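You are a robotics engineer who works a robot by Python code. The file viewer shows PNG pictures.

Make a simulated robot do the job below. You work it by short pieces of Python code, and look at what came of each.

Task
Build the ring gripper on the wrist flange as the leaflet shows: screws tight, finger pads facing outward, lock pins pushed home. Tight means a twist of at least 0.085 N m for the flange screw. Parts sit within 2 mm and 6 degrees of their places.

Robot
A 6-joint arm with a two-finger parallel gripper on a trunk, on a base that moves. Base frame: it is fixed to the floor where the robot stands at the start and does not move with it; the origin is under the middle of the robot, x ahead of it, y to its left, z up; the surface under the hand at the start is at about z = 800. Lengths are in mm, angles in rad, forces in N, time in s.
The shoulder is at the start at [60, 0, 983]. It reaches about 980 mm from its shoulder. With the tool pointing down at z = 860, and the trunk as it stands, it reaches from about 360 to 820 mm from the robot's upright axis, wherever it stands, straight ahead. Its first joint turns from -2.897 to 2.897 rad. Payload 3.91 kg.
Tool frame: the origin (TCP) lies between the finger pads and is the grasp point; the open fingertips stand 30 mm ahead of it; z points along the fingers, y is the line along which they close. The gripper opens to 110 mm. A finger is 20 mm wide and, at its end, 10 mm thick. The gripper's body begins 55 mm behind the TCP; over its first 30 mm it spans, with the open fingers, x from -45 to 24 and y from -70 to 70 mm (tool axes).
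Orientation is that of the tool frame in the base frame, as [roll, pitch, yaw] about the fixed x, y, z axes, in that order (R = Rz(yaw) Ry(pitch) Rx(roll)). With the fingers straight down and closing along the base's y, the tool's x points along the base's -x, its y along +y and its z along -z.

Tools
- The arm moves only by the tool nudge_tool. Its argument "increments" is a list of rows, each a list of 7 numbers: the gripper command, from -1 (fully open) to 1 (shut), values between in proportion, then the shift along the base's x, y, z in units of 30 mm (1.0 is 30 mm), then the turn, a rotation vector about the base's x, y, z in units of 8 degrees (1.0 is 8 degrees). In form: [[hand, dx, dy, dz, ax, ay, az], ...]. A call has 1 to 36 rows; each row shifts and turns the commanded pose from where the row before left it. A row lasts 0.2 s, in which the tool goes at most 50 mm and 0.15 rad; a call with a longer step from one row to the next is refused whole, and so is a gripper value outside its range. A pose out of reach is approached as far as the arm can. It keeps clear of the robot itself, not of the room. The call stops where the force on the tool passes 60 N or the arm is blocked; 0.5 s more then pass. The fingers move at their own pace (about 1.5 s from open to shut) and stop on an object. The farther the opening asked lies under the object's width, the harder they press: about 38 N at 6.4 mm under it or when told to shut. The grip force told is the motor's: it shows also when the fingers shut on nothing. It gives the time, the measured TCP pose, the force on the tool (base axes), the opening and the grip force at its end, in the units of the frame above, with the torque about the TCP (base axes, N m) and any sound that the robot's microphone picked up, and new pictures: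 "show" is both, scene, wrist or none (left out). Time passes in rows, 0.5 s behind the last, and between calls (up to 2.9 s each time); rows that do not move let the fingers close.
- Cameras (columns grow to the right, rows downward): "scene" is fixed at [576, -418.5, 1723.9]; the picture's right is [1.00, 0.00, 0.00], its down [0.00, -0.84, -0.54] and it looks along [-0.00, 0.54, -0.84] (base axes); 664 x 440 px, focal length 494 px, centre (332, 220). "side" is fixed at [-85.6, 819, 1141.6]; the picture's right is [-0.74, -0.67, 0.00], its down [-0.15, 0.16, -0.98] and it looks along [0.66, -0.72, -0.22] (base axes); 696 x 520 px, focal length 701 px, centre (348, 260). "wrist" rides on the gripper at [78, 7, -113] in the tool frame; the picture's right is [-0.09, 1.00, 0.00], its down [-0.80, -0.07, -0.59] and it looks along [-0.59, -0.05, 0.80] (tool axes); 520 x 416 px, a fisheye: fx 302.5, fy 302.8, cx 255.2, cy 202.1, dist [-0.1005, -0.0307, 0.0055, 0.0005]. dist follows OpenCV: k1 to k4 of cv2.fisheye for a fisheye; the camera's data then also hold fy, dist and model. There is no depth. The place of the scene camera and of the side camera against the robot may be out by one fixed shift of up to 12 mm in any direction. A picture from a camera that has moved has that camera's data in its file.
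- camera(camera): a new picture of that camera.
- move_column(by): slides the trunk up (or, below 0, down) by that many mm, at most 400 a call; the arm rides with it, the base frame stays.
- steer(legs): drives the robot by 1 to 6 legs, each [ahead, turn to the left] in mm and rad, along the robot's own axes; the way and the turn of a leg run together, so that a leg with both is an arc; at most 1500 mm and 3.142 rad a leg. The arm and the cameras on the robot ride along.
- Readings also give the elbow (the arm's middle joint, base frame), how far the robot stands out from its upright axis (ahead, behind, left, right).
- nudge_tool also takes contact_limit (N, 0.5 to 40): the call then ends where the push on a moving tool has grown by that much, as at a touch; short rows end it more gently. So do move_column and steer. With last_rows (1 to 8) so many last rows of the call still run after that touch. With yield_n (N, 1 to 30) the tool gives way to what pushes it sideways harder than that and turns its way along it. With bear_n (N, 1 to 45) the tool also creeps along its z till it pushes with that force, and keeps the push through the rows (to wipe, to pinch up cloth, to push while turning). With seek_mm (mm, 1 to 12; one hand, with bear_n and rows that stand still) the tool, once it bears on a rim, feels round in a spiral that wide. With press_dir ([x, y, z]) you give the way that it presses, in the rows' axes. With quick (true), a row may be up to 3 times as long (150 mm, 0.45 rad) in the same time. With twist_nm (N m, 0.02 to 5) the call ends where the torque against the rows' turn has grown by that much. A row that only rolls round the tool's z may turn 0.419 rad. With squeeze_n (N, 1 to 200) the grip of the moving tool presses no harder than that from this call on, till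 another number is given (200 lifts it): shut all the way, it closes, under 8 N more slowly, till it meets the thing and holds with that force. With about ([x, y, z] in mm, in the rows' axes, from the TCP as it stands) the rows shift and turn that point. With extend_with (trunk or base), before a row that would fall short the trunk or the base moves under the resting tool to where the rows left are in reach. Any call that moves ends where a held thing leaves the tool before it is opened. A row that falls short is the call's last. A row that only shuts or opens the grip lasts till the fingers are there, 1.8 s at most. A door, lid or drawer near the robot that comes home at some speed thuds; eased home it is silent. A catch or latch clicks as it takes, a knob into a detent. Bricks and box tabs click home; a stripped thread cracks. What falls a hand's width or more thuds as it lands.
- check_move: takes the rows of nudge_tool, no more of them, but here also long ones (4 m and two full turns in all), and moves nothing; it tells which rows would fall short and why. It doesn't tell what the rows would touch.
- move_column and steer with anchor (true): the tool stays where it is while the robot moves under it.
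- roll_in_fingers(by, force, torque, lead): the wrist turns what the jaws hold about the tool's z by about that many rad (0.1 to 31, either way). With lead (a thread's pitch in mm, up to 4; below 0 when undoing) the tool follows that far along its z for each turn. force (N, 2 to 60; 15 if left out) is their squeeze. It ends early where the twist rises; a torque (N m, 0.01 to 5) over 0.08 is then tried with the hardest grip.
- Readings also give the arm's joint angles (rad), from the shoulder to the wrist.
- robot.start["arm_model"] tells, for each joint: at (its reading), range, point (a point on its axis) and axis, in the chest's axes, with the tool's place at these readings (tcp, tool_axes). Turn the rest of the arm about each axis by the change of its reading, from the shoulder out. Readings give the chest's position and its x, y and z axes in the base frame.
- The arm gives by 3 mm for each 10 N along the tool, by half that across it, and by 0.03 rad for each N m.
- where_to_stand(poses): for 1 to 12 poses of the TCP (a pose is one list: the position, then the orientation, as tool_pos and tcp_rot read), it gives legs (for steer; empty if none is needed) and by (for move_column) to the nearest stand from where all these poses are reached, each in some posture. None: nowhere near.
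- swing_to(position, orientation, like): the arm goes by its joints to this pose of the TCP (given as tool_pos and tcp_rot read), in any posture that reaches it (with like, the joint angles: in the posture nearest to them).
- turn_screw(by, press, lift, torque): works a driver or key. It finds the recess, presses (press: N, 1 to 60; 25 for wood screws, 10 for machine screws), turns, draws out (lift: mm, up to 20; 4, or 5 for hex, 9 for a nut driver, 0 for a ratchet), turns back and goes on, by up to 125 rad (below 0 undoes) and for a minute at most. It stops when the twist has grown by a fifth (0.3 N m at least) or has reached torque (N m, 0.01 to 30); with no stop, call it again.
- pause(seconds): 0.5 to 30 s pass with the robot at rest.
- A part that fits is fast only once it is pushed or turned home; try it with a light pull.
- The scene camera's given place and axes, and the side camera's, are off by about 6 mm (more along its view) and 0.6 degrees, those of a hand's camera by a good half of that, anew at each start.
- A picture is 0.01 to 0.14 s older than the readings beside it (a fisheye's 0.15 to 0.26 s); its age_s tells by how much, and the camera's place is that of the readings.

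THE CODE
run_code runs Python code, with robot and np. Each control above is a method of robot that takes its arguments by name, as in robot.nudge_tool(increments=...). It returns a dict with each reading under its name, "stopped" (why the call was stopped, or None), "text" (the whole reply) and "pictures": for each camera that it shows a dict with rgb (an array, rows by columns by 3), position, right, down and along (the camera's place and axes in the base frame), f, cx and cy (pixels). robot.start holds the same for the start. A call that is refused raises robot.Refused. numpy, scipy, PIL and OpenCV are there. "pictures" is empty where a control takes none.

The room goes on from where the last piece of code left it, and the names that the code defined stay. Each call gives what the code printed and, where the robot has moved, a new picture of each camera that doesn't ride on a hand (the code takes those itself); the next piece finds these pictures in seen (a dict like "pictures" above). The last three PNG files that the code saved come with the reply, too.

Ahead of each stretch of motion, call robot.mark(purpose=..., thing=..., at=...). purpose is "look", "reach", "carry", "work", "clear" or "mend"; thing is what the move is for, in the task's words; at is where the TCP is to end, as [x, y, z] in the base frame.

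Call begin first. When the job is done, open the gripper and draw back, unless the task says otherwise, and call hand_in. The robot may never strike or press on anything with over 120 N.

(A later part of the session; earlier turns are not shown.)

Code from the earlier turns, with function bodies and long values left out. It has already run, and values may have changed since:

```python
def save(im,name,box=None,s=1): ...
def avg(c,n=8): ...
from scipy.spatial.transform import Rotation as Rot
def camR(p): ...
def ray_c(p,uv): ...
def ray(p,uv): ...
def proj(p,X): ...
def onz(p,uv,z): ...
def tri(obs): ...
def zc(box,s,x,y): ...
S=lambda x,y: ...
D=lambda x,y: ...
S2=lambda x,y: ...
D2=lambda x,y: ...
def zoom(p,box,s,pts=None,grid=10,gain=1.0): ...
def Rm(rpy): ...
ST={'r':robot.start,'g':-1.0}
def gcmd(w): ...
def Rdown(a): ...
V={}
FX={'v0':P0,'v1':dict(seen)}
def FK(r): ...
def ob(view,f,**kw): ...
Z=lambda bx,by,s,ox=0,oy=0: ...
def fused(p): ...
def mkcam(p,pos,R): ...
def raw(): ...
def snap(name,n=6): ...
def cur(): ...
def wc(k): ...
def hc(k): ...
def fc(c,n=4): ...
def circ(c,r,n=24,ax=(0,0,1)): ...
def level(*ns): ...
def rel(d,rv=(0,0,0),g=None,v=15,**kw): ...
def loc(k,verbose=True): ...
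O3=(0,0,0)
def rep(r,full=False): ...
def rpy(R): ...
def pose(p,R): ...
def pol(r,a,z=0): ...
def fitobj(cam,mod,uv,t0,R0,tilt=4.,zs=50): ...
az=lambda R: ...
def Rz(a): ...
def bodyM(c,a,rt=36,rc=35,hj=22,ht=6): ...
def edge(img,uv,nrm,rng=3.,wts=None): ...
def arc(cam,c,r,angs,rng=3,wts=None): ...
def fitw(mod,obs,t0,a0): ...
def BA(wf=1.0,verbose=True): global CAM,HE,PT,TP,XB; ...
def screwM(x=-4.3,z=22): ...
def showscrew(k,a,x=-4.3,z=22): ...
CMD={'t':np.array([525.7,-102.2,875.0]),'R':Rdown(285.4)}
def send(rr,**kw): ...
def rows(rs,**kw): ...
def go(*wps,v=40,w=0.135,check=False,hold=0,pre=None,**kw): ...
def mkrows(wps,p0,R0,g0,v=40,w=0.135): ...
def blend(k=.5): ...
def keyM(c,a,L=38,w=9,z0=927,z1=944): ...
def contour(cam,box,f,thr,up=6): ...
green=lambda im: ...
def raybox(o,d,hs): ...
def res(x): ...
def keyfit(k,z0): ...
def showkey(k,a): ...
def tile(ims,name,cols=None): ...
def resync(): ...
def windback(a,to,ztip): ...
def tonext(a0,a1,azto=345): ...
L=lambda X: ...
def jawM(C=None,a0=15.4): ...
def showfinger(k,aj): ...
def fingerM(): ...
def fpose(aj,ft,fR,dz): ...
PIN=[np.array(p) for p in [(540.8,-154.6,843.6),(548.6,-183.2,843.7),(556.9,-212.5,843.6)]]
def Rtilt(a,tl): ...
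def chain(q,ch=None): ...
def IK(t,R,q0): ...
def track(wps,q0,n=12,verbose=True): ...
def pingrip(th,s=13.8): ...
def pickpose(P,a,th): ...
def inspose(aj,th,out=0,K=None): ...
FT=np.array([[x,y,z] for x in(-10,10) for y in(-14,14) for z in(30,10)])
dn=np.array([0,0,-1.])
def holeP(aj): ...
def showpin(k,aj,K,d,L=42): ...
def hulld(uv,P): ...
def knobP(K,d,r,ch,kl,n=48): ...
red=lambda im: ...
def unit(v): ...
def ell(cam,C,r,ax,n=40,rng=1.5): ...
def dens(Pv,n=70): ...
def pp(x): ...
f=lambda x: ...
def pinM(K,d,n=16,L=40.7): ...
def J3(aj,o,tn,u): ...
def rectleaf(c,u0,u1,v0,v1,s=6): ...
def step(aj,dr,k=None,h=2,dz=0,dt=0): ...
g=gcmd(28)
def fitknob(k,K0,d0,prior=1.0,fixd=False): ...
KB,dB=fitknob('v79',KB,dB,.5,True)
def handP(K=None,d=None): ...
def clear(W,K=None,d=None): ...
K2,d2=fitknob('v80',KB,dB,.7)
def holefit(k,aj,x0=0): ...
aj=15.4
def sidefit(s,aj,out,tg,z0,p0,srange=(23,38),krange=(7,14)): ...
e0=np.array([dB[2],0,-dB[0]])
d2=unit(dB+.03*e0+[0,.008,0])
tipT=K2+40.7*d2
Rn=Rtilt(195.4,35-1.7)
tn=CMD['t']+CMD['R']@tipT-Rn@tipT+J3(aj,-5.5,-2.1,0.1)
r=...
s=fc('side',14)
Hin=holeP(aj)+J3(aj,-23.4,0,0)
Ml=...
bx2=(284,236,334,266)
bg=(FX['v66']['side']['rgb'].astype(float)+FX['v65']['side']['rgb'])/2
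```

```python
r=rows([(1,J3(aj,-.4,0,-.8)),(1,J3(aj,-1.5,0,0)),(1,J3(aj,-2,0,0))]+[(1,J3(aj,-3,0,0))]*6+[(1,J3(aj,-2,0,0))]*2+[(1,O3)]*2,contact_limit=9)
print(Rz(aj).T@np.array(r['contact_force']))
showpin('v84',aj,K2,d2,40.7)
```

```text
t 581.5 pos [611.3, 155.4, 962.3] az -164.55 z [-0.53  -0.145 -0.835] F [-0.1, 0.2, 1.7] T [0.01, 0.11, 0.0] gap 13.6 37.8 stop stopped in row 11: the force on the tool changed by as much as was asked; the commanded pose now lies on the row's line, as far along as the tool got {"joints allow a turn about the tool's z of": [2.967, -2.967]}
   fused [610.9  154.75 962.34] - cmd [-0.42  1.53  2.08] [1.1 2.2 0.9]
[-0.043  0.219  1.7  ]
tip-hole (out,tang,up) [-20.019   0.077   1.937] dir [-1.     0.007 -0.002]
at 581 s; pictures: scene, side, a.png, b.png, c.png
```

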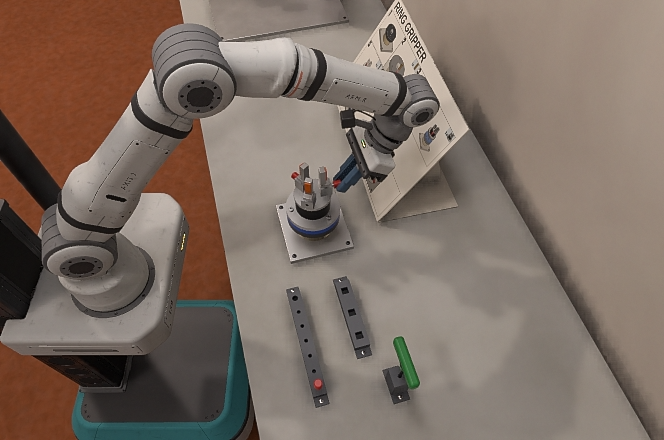

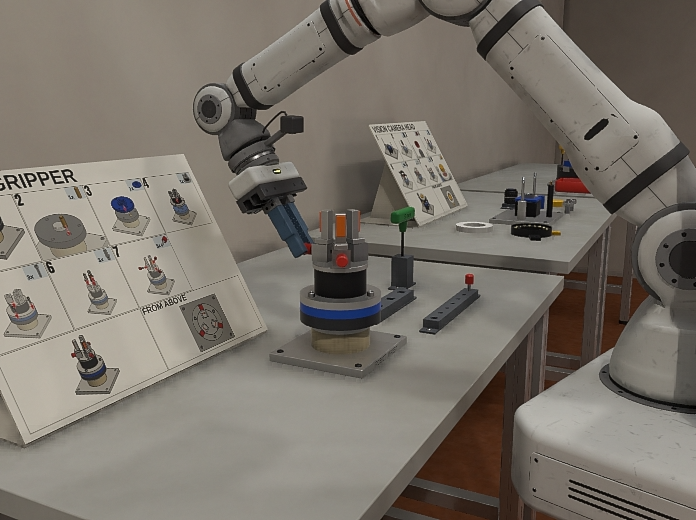

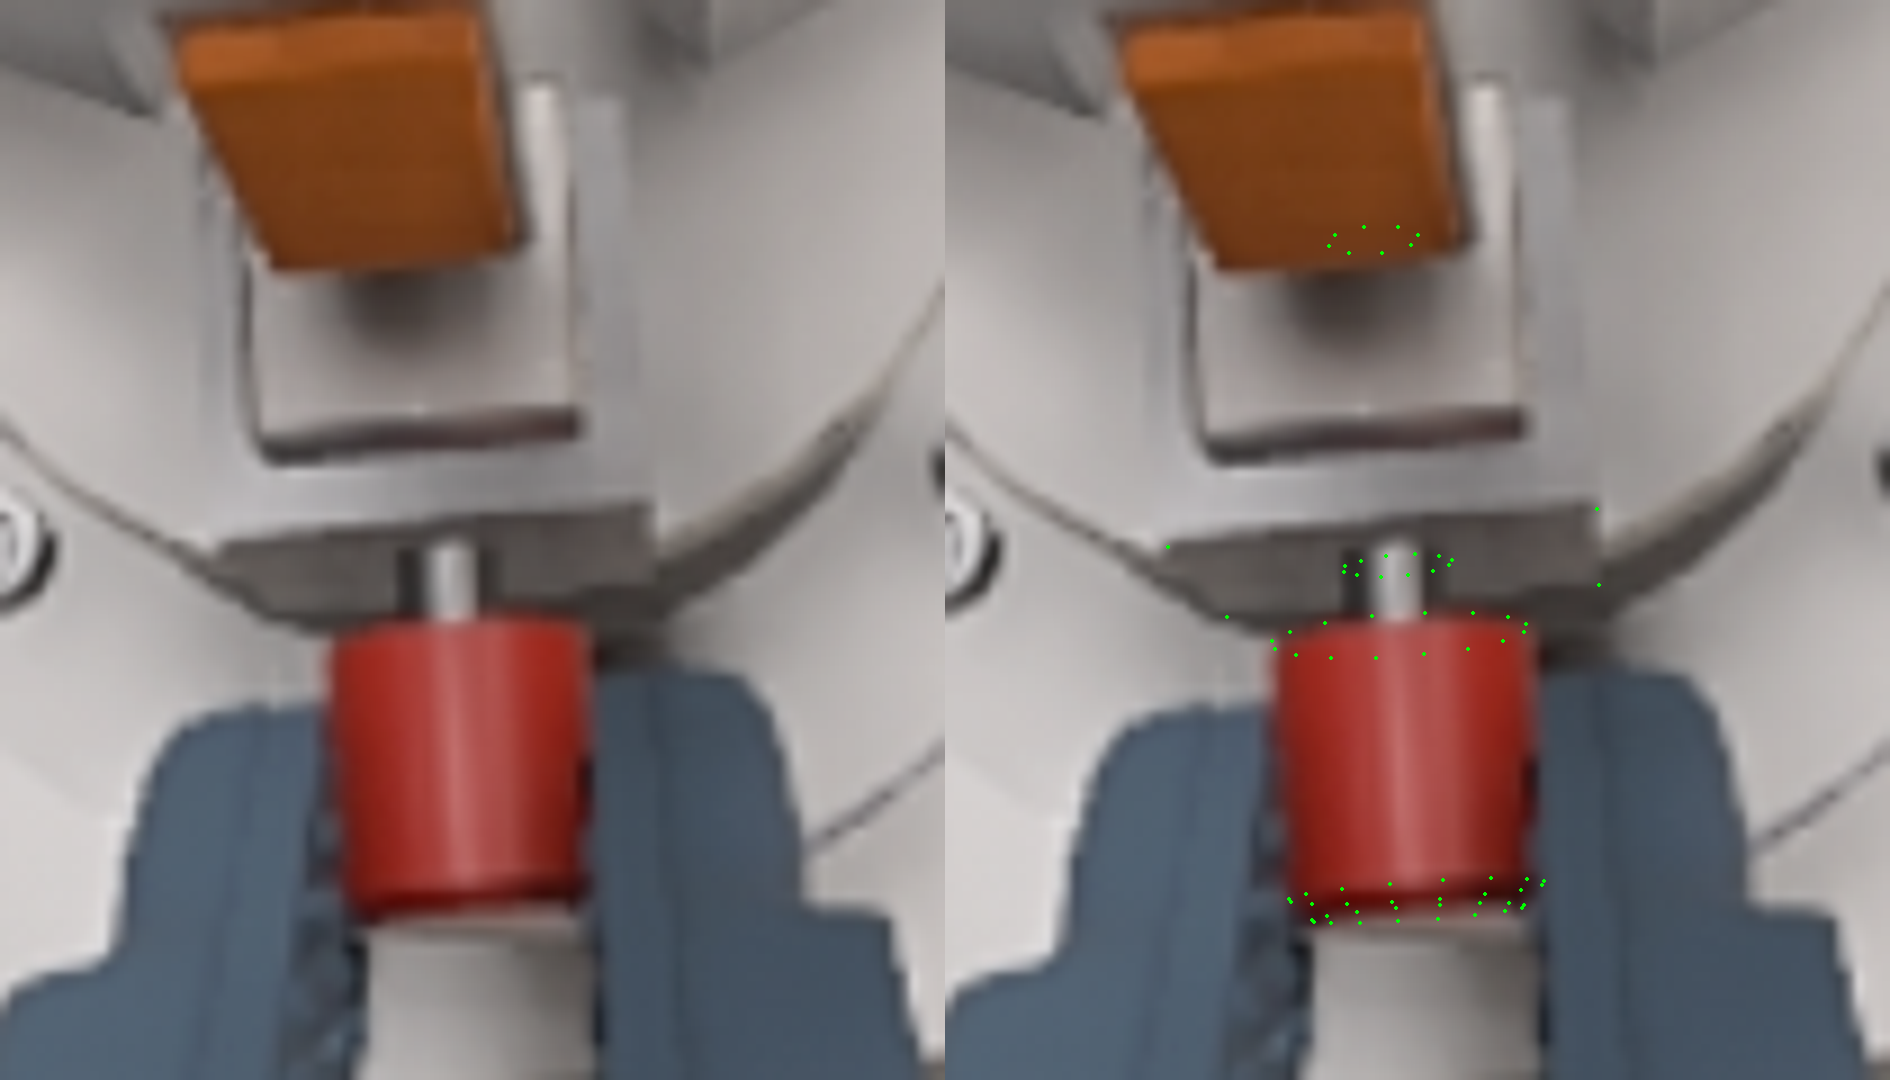

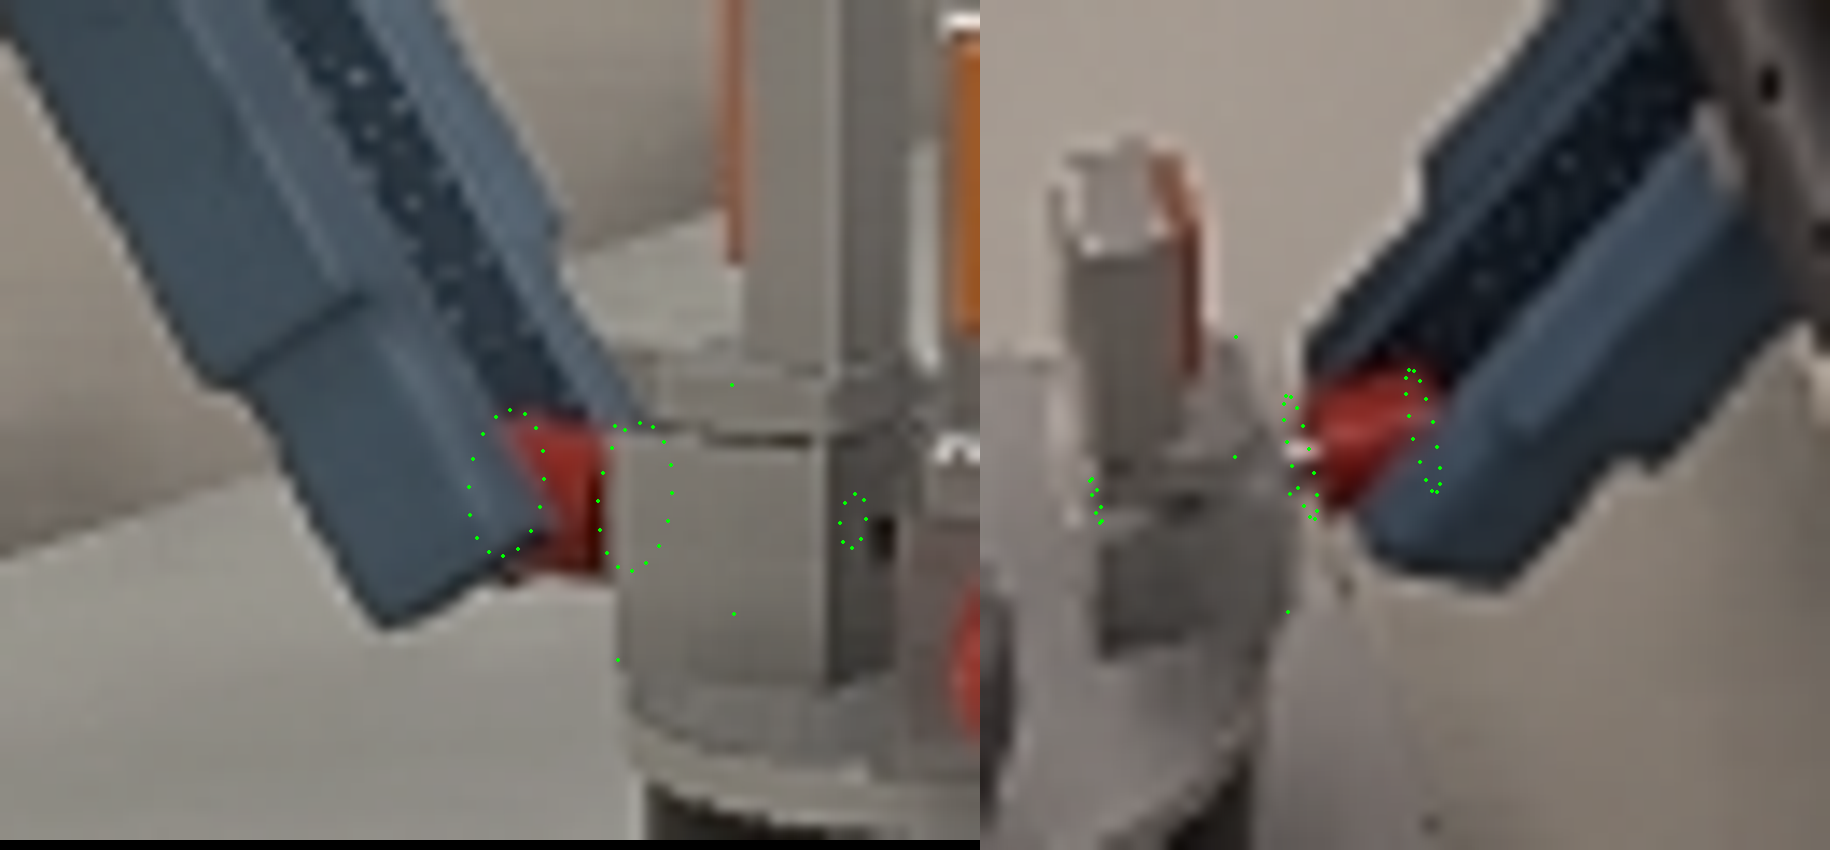

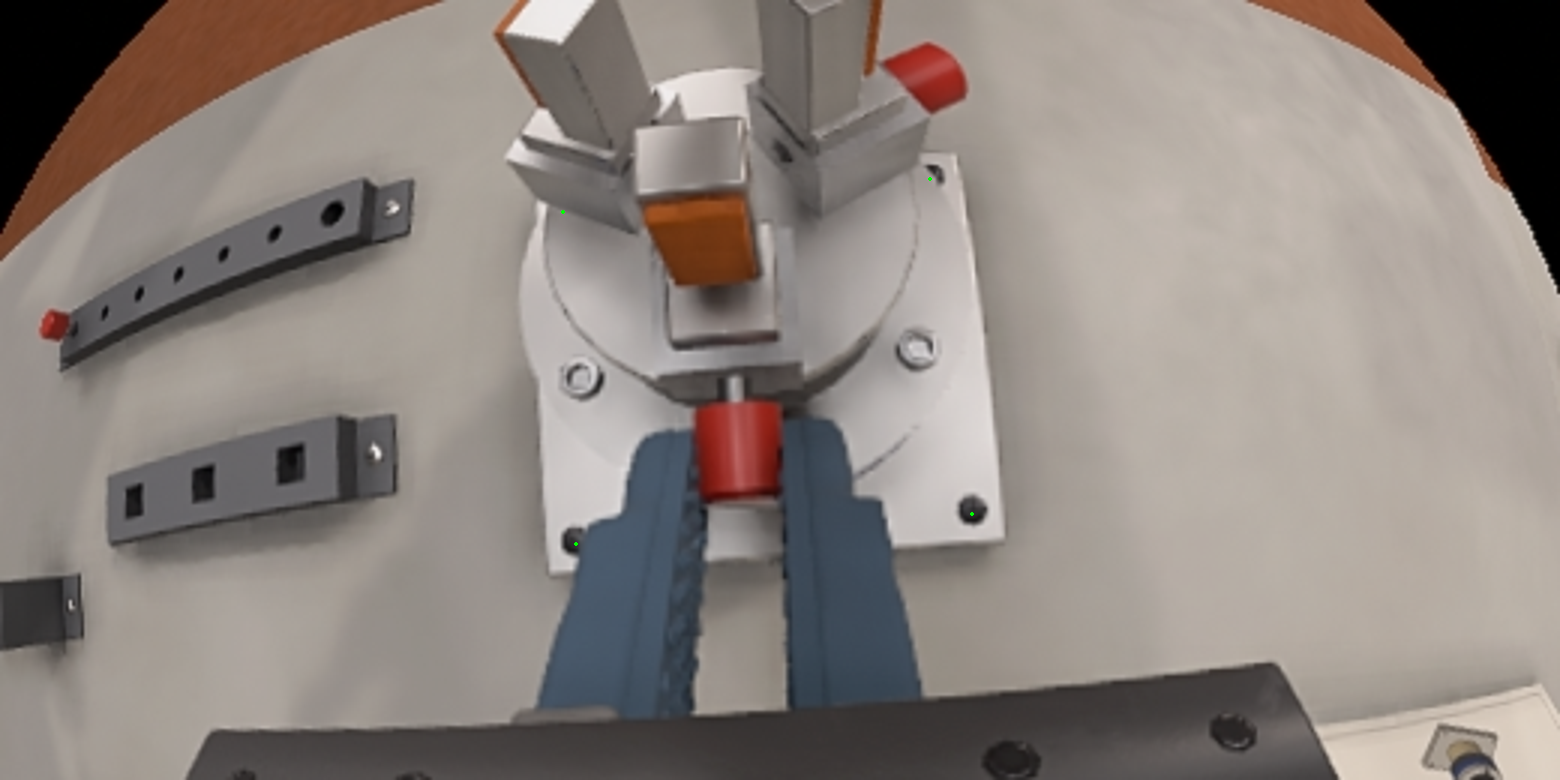

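```python
piv=K2+22*d2; Rn=Rtilt(195.4,35-0.4); dt_=CMD['R']@piv-Rn@piv; rv=np.degrees(Rot.from_matrix(Rn@CMD['R'].T).as_rotvec())
r=rows([(1,dt_+J3(aj,0,0,.1),rv),(1,J3(aj,-1.5,0,0))]+[(1,J3(aj,-1.5,0,0))]*4+[(1,O3)]*3,contact_limit=12)
print(Rz(aj).T@np.array(r.get('mean force',r['contact_force'])))
snap('v85'); tile([zoom(V[k],(200,65,290,180),9,gain=1.2) for k in('v84','v85')],'a.png')
```

```text
t 583.4 pos [607.0, 153.9, 960.5] az -164.73 z [-0.548 -0.151 -0.823] F [3.5, -0.2, 3.9] T [-0.02, 0.06, 0.03] gap 13.6 37.8 stop None {'mean force': [3.26, -0.48, 4.15], "joints allow a turn about the tool's z of": [2.967, -2.967]}
   fused [606.36 153.11 960.22] - cmd [1.86 1.78 0.62] [-2.1 -0.1  0.3]
[ 3.015 -1.328  4.15 ]
at 583 s; pictures: scene, side, a.png
```

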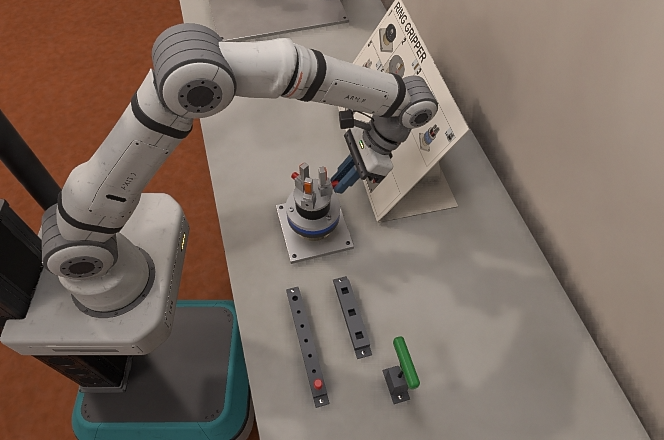

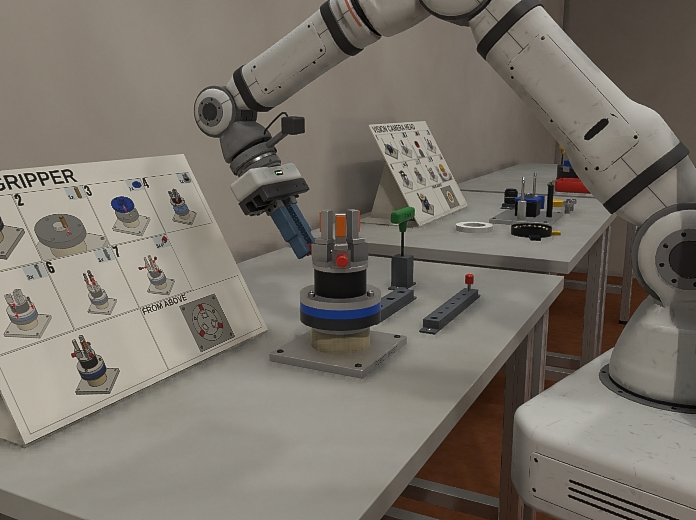

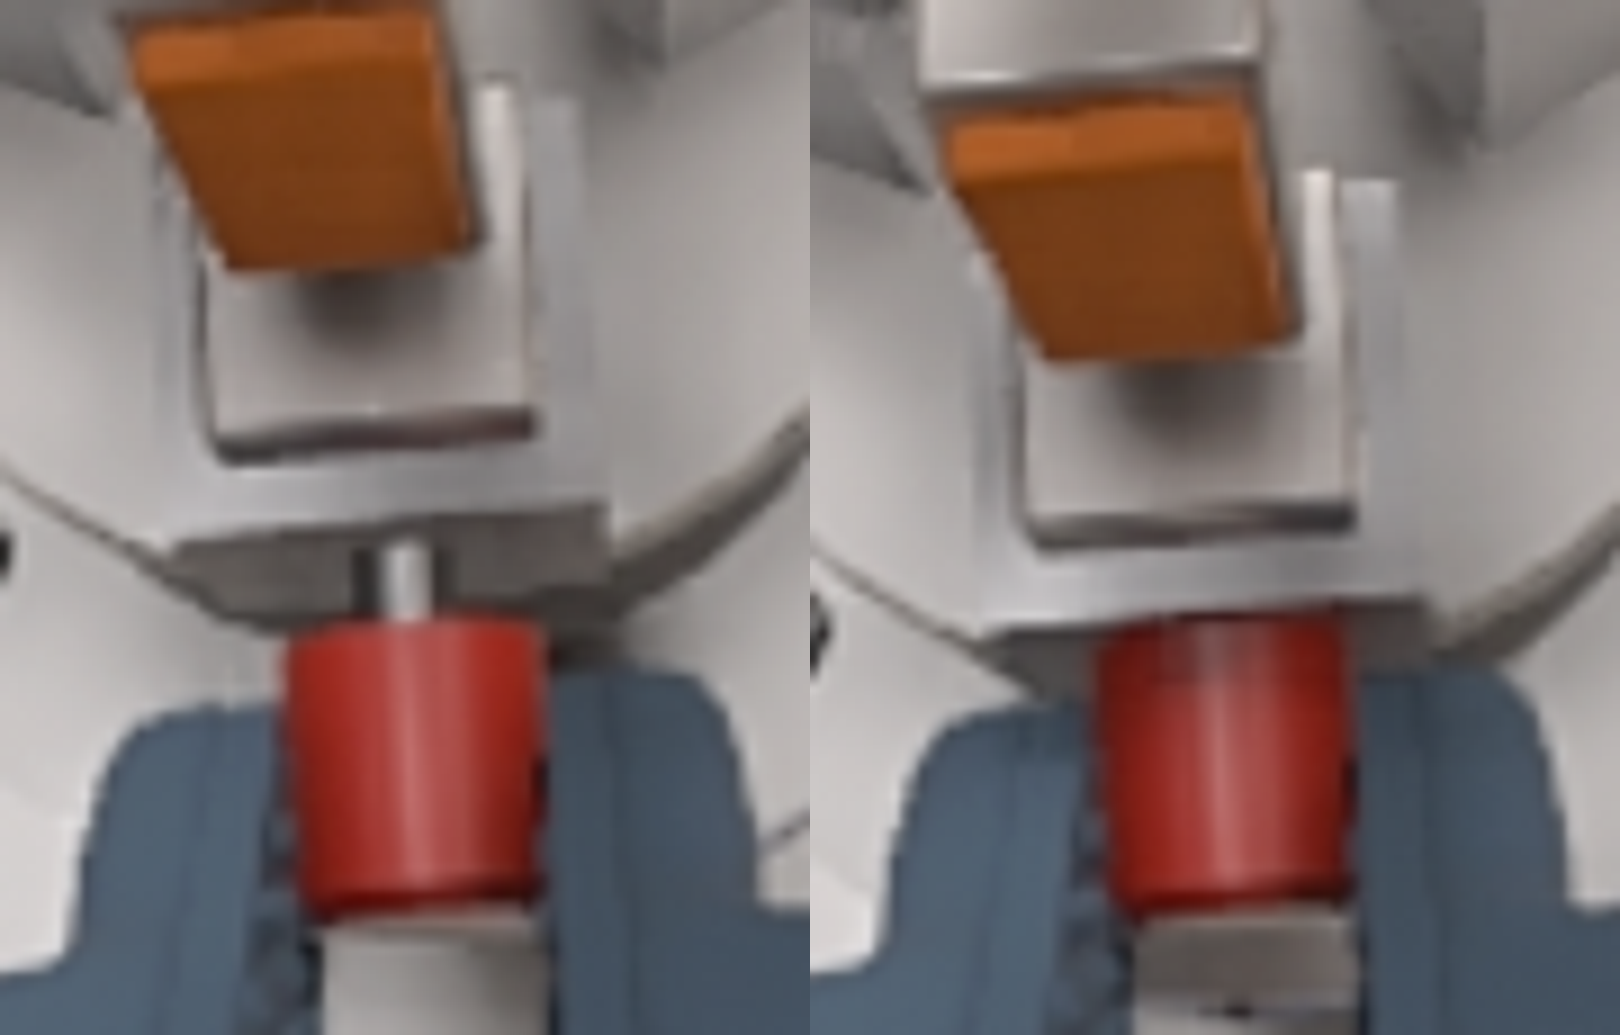

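```python
ims=[]
F=step(aj,-4.5,dz=.8,dt=-.2)
F2=step(aj,F[0]/2.4+1.4,dz=.4,h=3)
tile(ims,'a.png')
```

```text
t 584.1 pos [606.9, 153.6, 960.7] az -164.78 z [-0.541 -0.147 -0.828] F [14.3, 5.9, 0.5] T [0.03, -0.2, -0.08] gap 13.6 38.1 stop None {'mean force': [14.09, 5.15, 1.12], "joints allow a turn about the tool's z of": [2.967, -2.967]}
   fused [607.15 152.22 961.07] - cmd [6.93 2.28 0.67] [ 1.7 -8.6 -3.5]
   >>> F out,tang,up [14.95  1.22  1.12] [15.4  1.9  0.5]
t 585.0 pos [607.3, 153.0, 960.8] az -164.67 z [-0.55  -0.151 -0.821] F [-1.3, 1.0, 1.0] T [-0.03, 0.04, -0.02] gap 13.6 38.1 stop None {'mean force': [-0.45, 0.54, 0.29], "joints allow a turn about the tool's z of": [2.967, -2.967]}
   fused [607.51 152.94 961.  ] - cmd [-0.06  0.97  0.21] [-0.5  2.5 -1.7]
   >>> F out,tang,up [-0.29  0.64  0.29] [-1.   1.3  1. ]
at 585 s; pictures: scene, side, a.png
```

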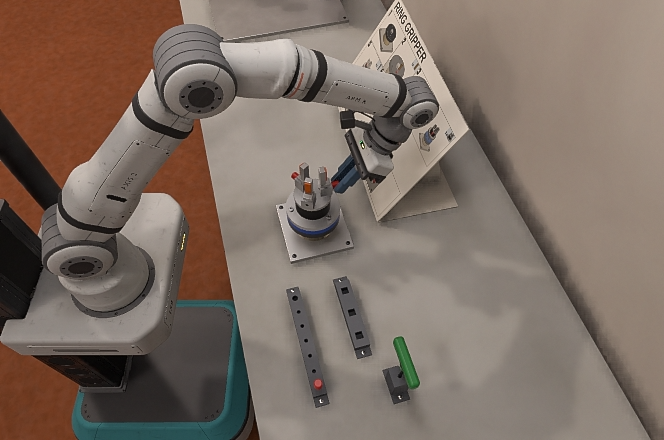

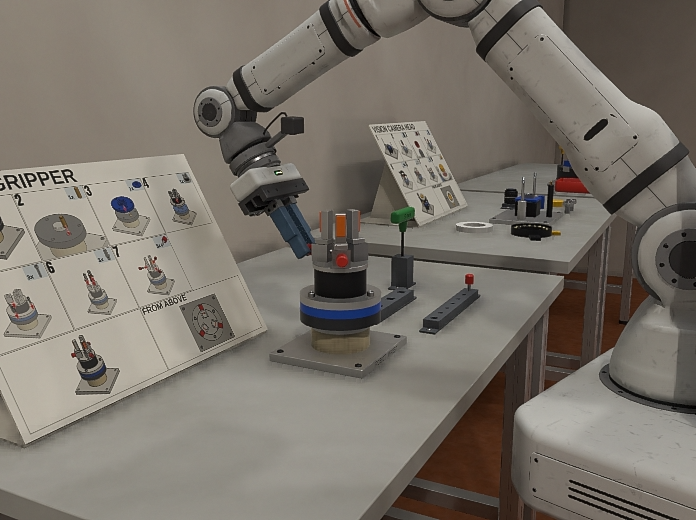

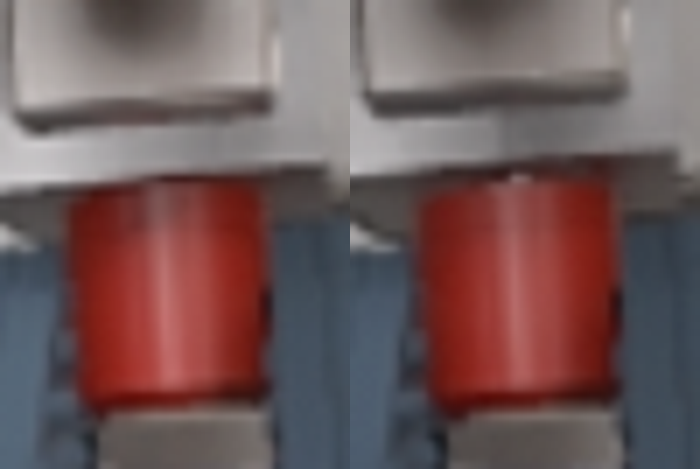

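```python
ims=[]
F=step(aj,-2.2)
robot.mark(purpose='clear',thing='lock pin',at=[float(x) for x in CMD['t']+J3(aj,24,0,16)])
rows([(g,O3)]*2)
snap('v86'); ims.append(zoom(V['v86'],(222,108,272,175),7,gain=1.2))
tile(ims+[zoom(V['v86'],(165,0,330,185),5,gain=1.2)],'a.png')
t0=CMD['t'].copy()
PC,RC=pickpose(PIN[2]+[0,0,2.3],95,45)
W=[(t0+J3(aj,22,0,16),CMD['R'],g),((636,110,992),Rtilt(184,28)),((600,-60,975),Rtilt(135,-4)),(PC+[3,10,52],Rtilt(99,-40)),(PC+[0,0,22],RC),(PC,RC)]
Q=track(W,np.array(ST['r']['joint angles'])); clear(W); go(*W,v=36,check=True)
```

```text
t 585.7 pos [606.1, 153.5, 961.7] az -164.78 z [-0.548 -0.148 -0.823] F [1.4, 1.9, -1.0] T [0.09, -0.1, -0.12] gap 13.6 38.1 stop None {'mean force': [0.96, 2.27, -0.14], "joints allow a turn about the tool's z of": [2.967, -2.967]}
   fused [606.9  152.88 961.65] - cmd [1.45 1.5  0.86] [ 1.3  0.  -3.3]
   >>> F out,tang,up [ 1.53  1.93 -0.14] [ 1.9  1.5 -1. ]
t 587.1 pos [606.1, 153.5, 961.7] az -164.84 z [-0.551 -0.147 -0.821] F [0.6, 0.4, 0.2] T [-0.01, 0.01, 0.01] gap 28.1 0.0 stop None {'mean force': [0.3, -0.03, 0.04], "joints allow a turn about the tool's z of": [2.967, -2.967]}
   fused [606.77 152.96 961.51] - cmd [1.32 1.57 0.71] [ 1.2  2.  -5.1]
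[627. 157. 977.] q [-0.31  0.67  1.36  0.02  1.72  0.03] min|q5| 1.65 wrist [ 739.  188. 1146.] elbow [ 406.   83. 1274.]
[636 110 992] q [-0.19  0.58  1.43  0.06  1.61  0.11] min|q5| 1.61 wrist [ 732.  117. 1173.] elbow [ 388.   49. 1297.]
[600 -60 975] q [ 0.11  0.23  1.96 -0.06  0.9   0.71] min|q5| 0.9 wrist [ 590.  -50. 1179.] elbow [ 269.  -14. 1364.]
[ 559. -188.  912.] q [ 0.15  0.31  2.22 -1.15  0.74  2.2 ] min|q5| 0.68 wrist [ 538.  -58. 1069.] elbow [ 299.  -23. 1352.]
[ 556. -198.  882.] q [ 0.13  0.41  2.23 -1.29  0.8   2.44] min|q5| 0.74 wrist [ 543.  -54. 1027.] elbow [ 335.  -26. 1334.]
[ 556. -198.  860.] q [ 0.13  0.46  2.24 -1.34  0.79  2.51] min|q5| 0.79 wrist [ 543.  -54. 1005.] elbow [ 353.  -28. 1324.]
leaflet,assembly,key,table min [79.  5. 55. 31.]
[  5.  22.  31.  35.  47.  65.  85. 100. 106. 100.  95.  99.  98. 105. 116. 107.]
21 every row is in reach
at 587 s; pictures: scene, side, a.png
```

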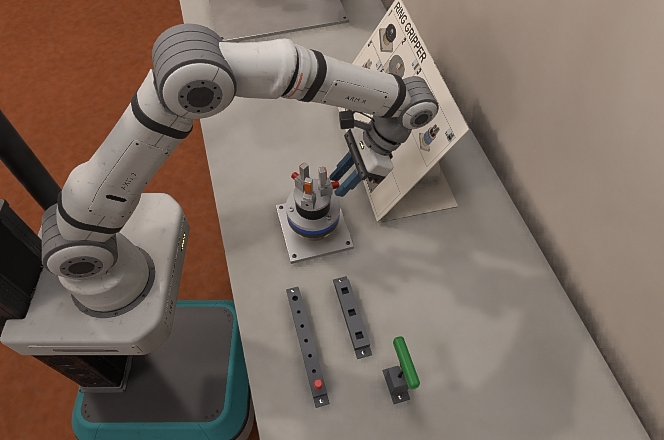

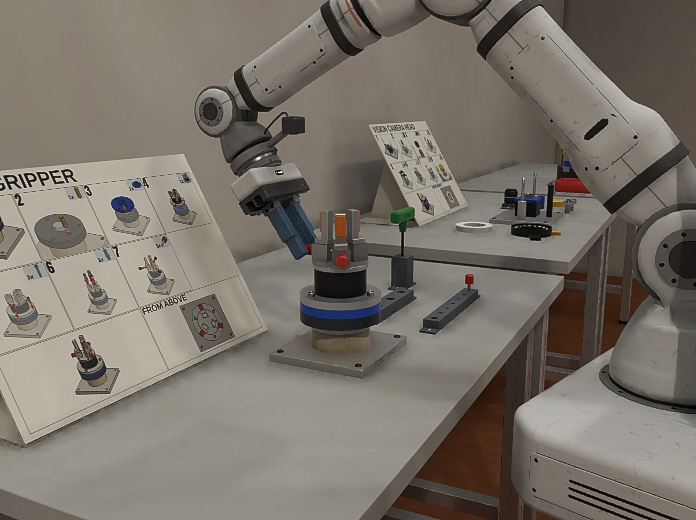

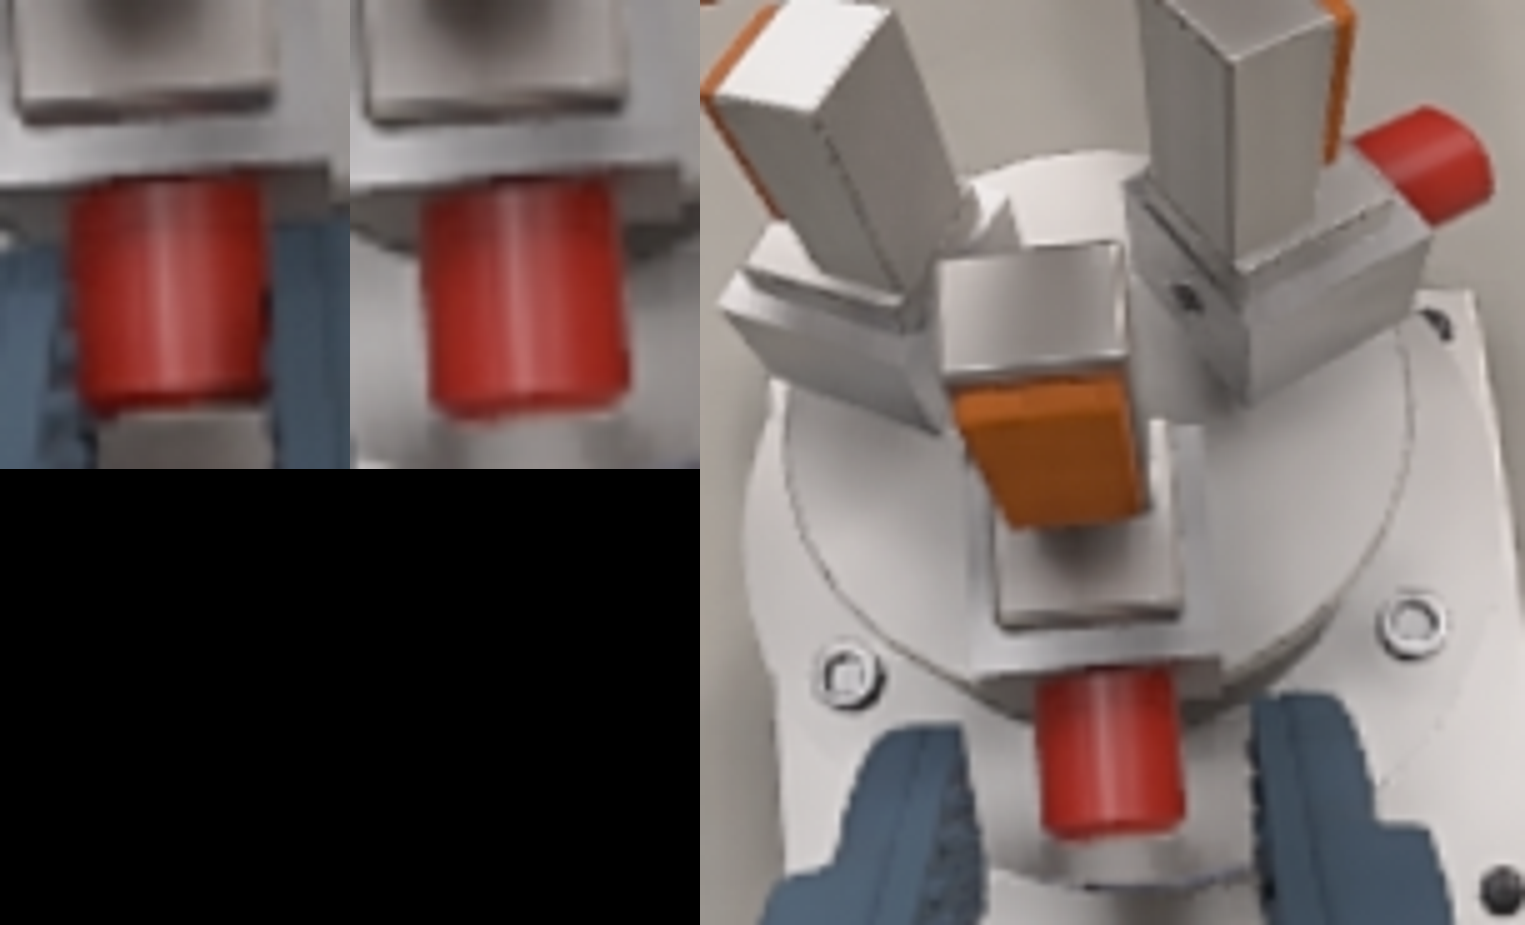

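```python
robot.mark(purpose='reach',thing='lock pin',at=[float(x) for x in PC])
W[0]=(t0+J3(aj,26,0,21),CMD['R'],g)
d_=J3(aj,6,0,5)
rr=[[g]+list(map(float,d_/30))+[0,0,0]]+mkrows(W,t0+d_,CMD['R'],g,36,.135)+[[g,0,0,0,0,0,0]]*3
send(rr)
snap('v87'); c=wc('v87'); t,R=fused(V['v87'])
K0=R.T@(PIN[2]-t); d0=R.T@dn; KC,dC=fitknob('v87',K0,d0,.5,True)
print(K0,KC,dC,'corner s',(np.array([10,0,30])-KC)@dC,'off',(np.array([10,0,30])-KC)@np.array([dC[2],0,-dC[0]]))
s=fc('side'); sc=fc('scene'); M=np.vstack([pinM(t+R@KC,R@dC),t+FT@R.T])
tile([zoom(c,(170,70,330,230),6,proj(c,M),gain=1.2),zoom(s,(430,245,500,310),14,proj(s,M),gain=1.2)],'a.png')
```

```text
t 592.2 pos [557.8, -197.0, 860.2] az 95.23 z [ 0.063 -0.7   -0.711] F [0.8, 0.0, 0.0] T [-0.01, 0.0, 0.01] gap 28.1 0.1 stop None {'mean force': [-0.09, -0.22, -0.14], "joints allow a turn about the tool's z of": [0.524, -5.411]}
   fused [ 557.44 -197.34  859.88] - cmd [ 1.77  1.07 -0.51] [5.7 2.6 2.1]
fit [-1.852 -0.145  0.454  0.002 -0.001] 0.16
[ 0.74  -1.853 22.16 ] [-0.665 -1.403 20.945] [0.705 0.001 0.71 ] corner s 13.94168749359486 off 1.1883333121259465
at 592 s; pictures: scene, side, a.png
```

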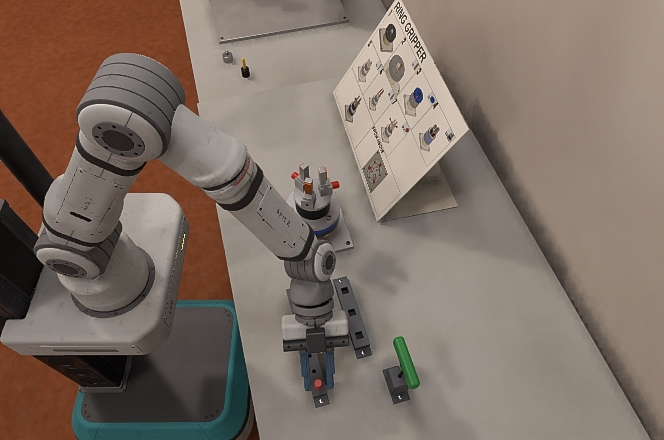

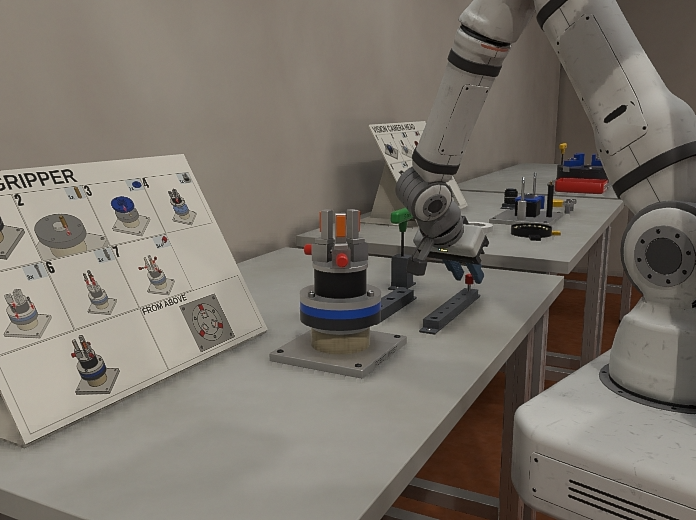

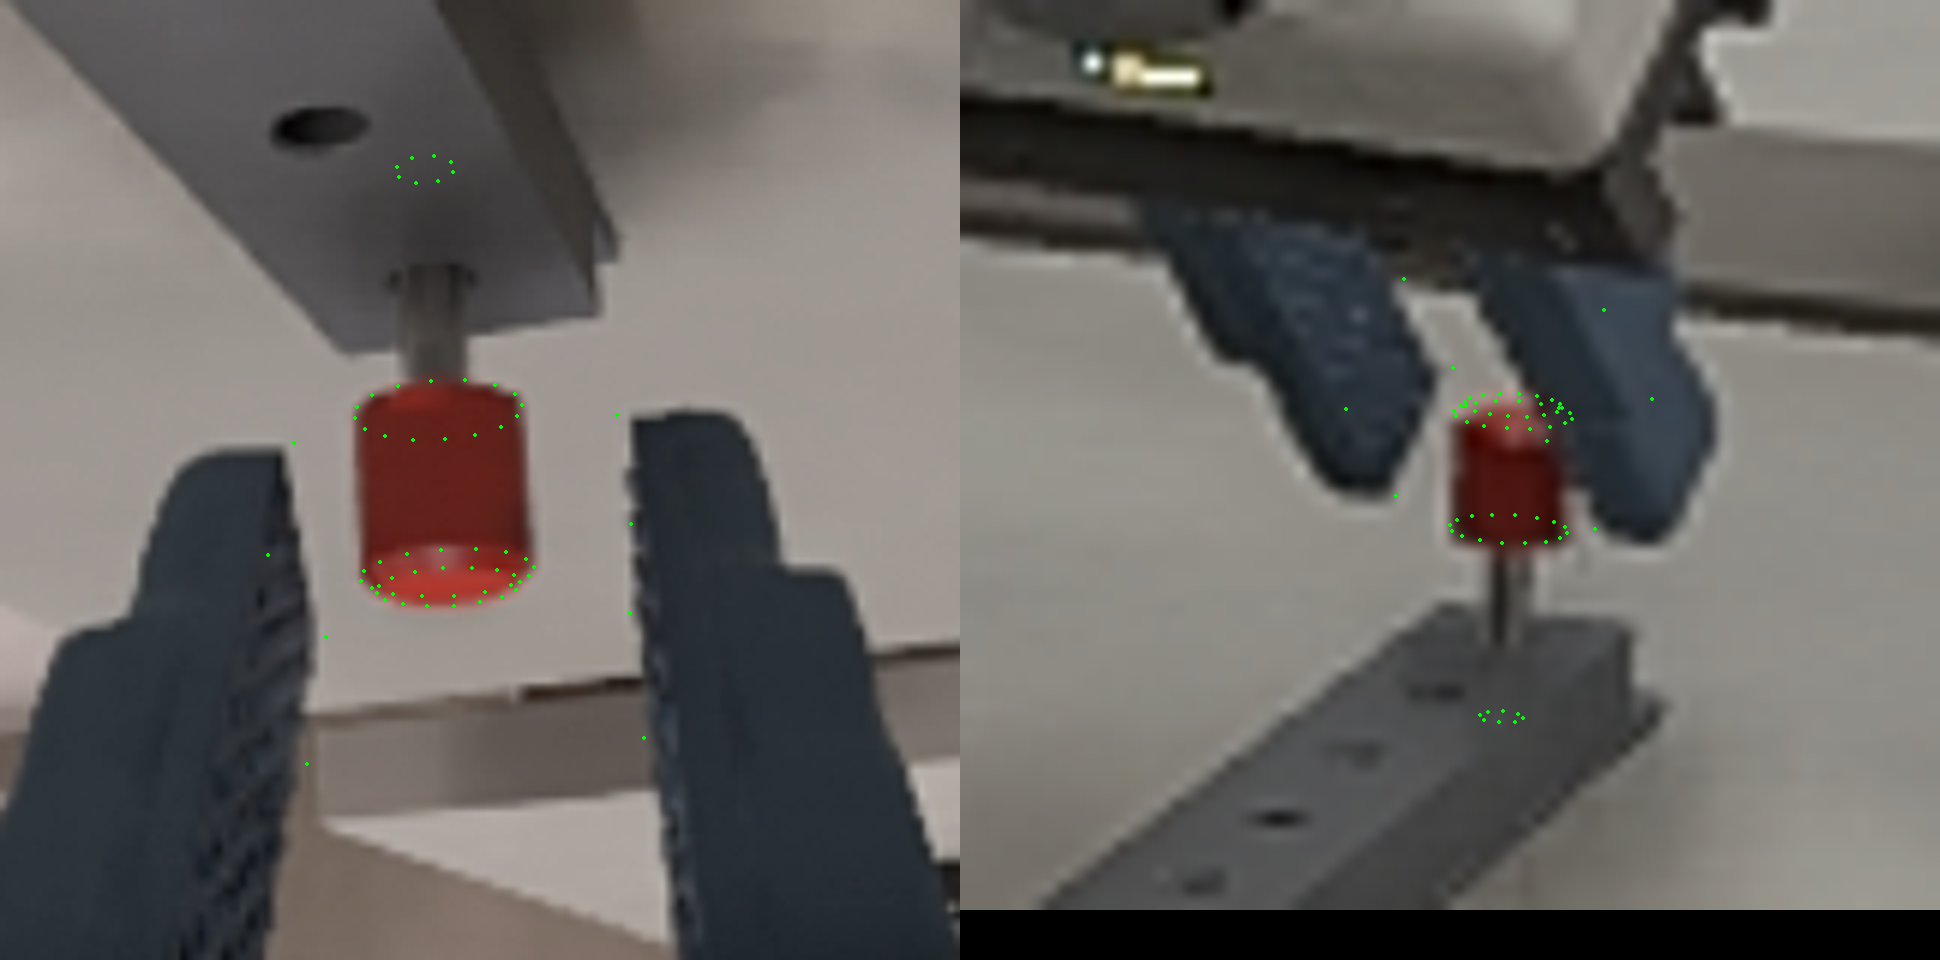

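```python
eC=np.array([dC[2],0,-dC[0]]); dl=np.array([0,-1.5,0])-1.3*eC
rows([(g,R@dl),(1,O3)])
snap('v88'); KC=KC-dl; KC[1]=0; KC,dC=fitknob('v88',KC,dC,.5,True); print(KC,dC)
resync()
aj=255.4
TC,RIC=inspose(aj,45,34,KC); TC=TC+[0,0,1.0]; t0=CMD['t'].copy(); R0=CMD['R'].copy()
W=[(t0+[0,0,28],R0),(t0+[-2,4,50],R0),((522,-90,955),Rtilt(84,4)),(TC+J3(aj,24,0,2),Rtilt(75.4,43)),(TC,RIC)]
Q=track(W,np.array(ST['r']['joint angles'])); clear(W,KC,dC); go(*W,v=36,check=True)
tile([zoom(hc('v88'),(170,70,330,230),6,proj(hc('v88'),pinM(KC,dC)),gain=1.2)],'a.png')
```

```text
t 593.1 pos [554.6, -197.1, 860.4] az 95.23 z [ 0.063 -0.704 -0.707] F [0.5, 0.6, 0.3] T [-0.01, 0.0, 0.02] gap 13.3 38.1 stop None {"joints allow a turn about the tool's z of": [0.349, -5.411]}
   fused [ 556.   -197.74  860.28] - cmd [ 1.71  2.1  -0.1 ] [0.7 1.5 1.9]
fit [-0.391 -0.2   -0.077  0.002  0.001] 0.27
[-0.16  -0.078 19.893] [0.706 0.002 0.708]
[ 556. -198.  888.] q [ 0.13  0.4   2.23 -1.27  0.81  2.41] min|q5| 0.79 wrist [ 543.  -53. 1033.] elbow [ 330.  -25. 1337.]
[ 554. -194.  910.] q [ 0.12  0.35  2.23 -1.21  0.83  2.34] min|q5| 0.81 wrist [ 541.  -49. 1055.] elbow [ 312.  -21. 1347.]
[522 -90 955] q [0.27 0.13 2.16 0.09 0.87 1.35] min|q5| 0.74 wrist [ 520. -104. 1160.] elbow [ 228.  -24. 1375.]
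[512.  15. 958.] q [0.35 0.14 2.32 0.93 1.01 0.83] min|q5| 0.87 wrist [ 477. -120. 1108.] elbow [ 231.  -32. 1373.]
[518.  38. 956.] q [0.29 0.16 2.33 1.   0.99 0.81] min|q5| 0.99 wrist [ 481. -102. 1101.] elbow [ 237.  -29. 1372.]
leaflet,assembly,key,table min [209.   8.  55.   9.]
[106. 113. 111. 113. 116. 119. 124. 132. 103.  78.  58.  36.   9.]
17 every row is in reach
at 593 s; pictures: scene, side, a.png
```

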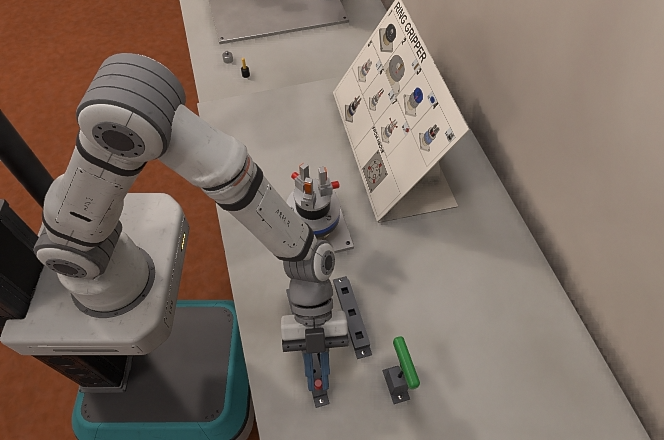

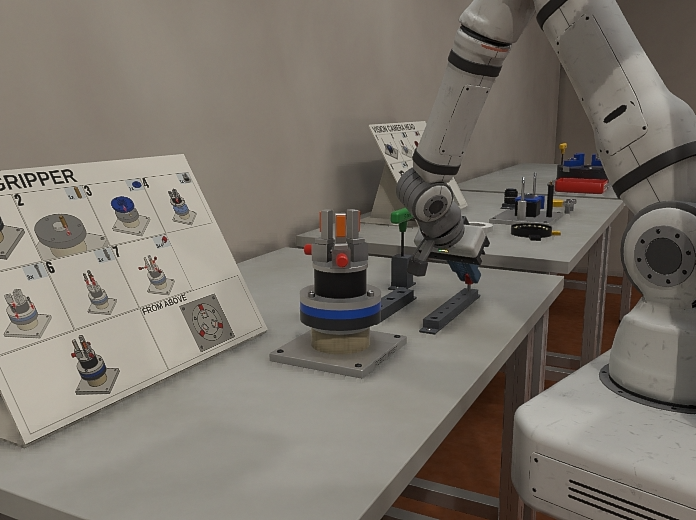

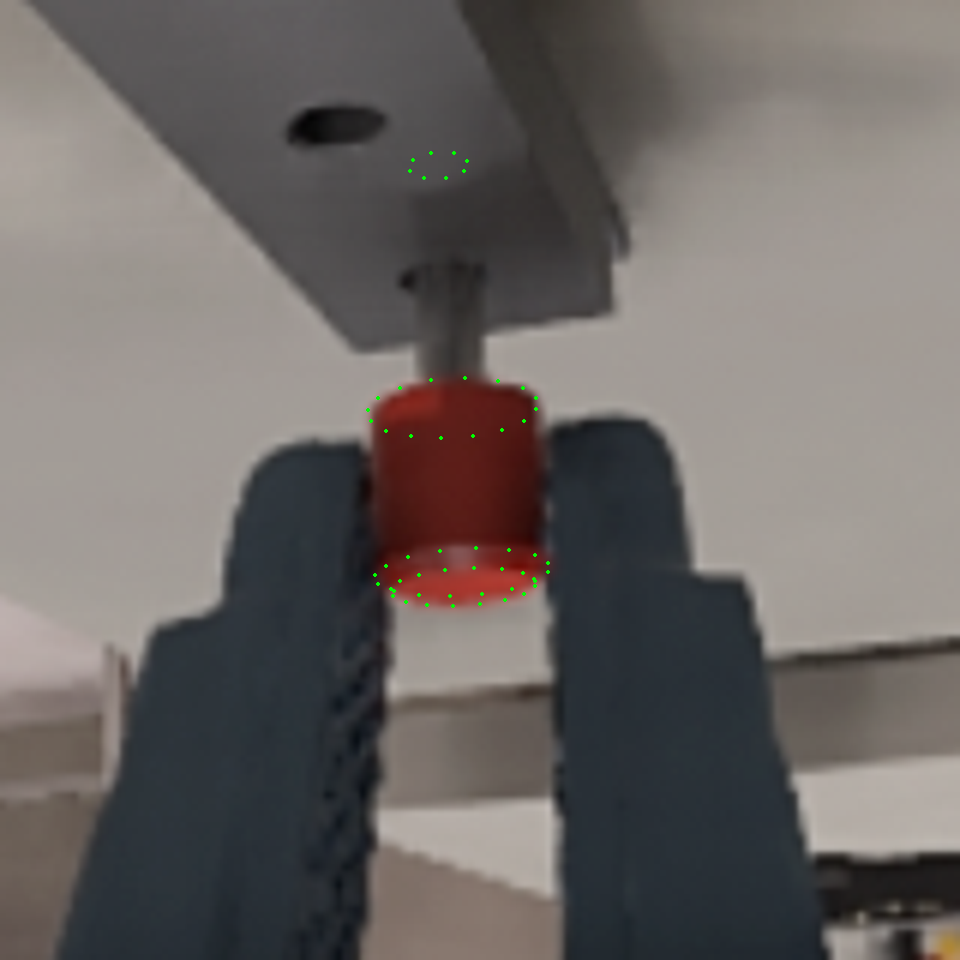

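```python
robot.mark(purpose='carry',thing='lock pin',at=[float(x) for x in TC])
rr=[[1,0,0,5/30,0,0,0],[1,0,0,11/30,0,0,0]]+mkrows(W,t0+[0,0,16],CMD['R'],1,36,.135)+[[1,0,0,0,0,0,0]]*3
send(rr)
snap('v89'); K3,d3=fitknob('v89',KC,dC,.7); print(K3,d3)
showpin('v89',aj,K3,d3,40.7); holefit('v89',aj)
```

```text
t 597.4 pos [518.3, 38.4, 956.6] az 75.46 z [ 0.177  0.684 -0.708] F [-0.3, 0.3, -0.3] T [0.01, 0.0, 0.01] gap 13.3 37.9 stop None {'mean force': [-0.08, -0.08, 0.23], "joints allow a turn about the tool's z of": [2.094, -3.84]}
   fused [518.59  38.01 957.  ] - cmd [ 0.57 -0.17  0.57] [-3.6  0.6  0.9]
fit [ 0.213 -0.632  0.002 -0.002  0.007] 0.29
[-0.457 -0.076 20.49 ] [0.705 0.009 0.71 ]
tip-hole (out,tang,up) [9.26  0.913 0.591] dir [-1.     0.008 -0.007]
hole [-1.139  0.719  3.081]
at 597 s; pictures: scene, side, a.png, b.png, c.png
```

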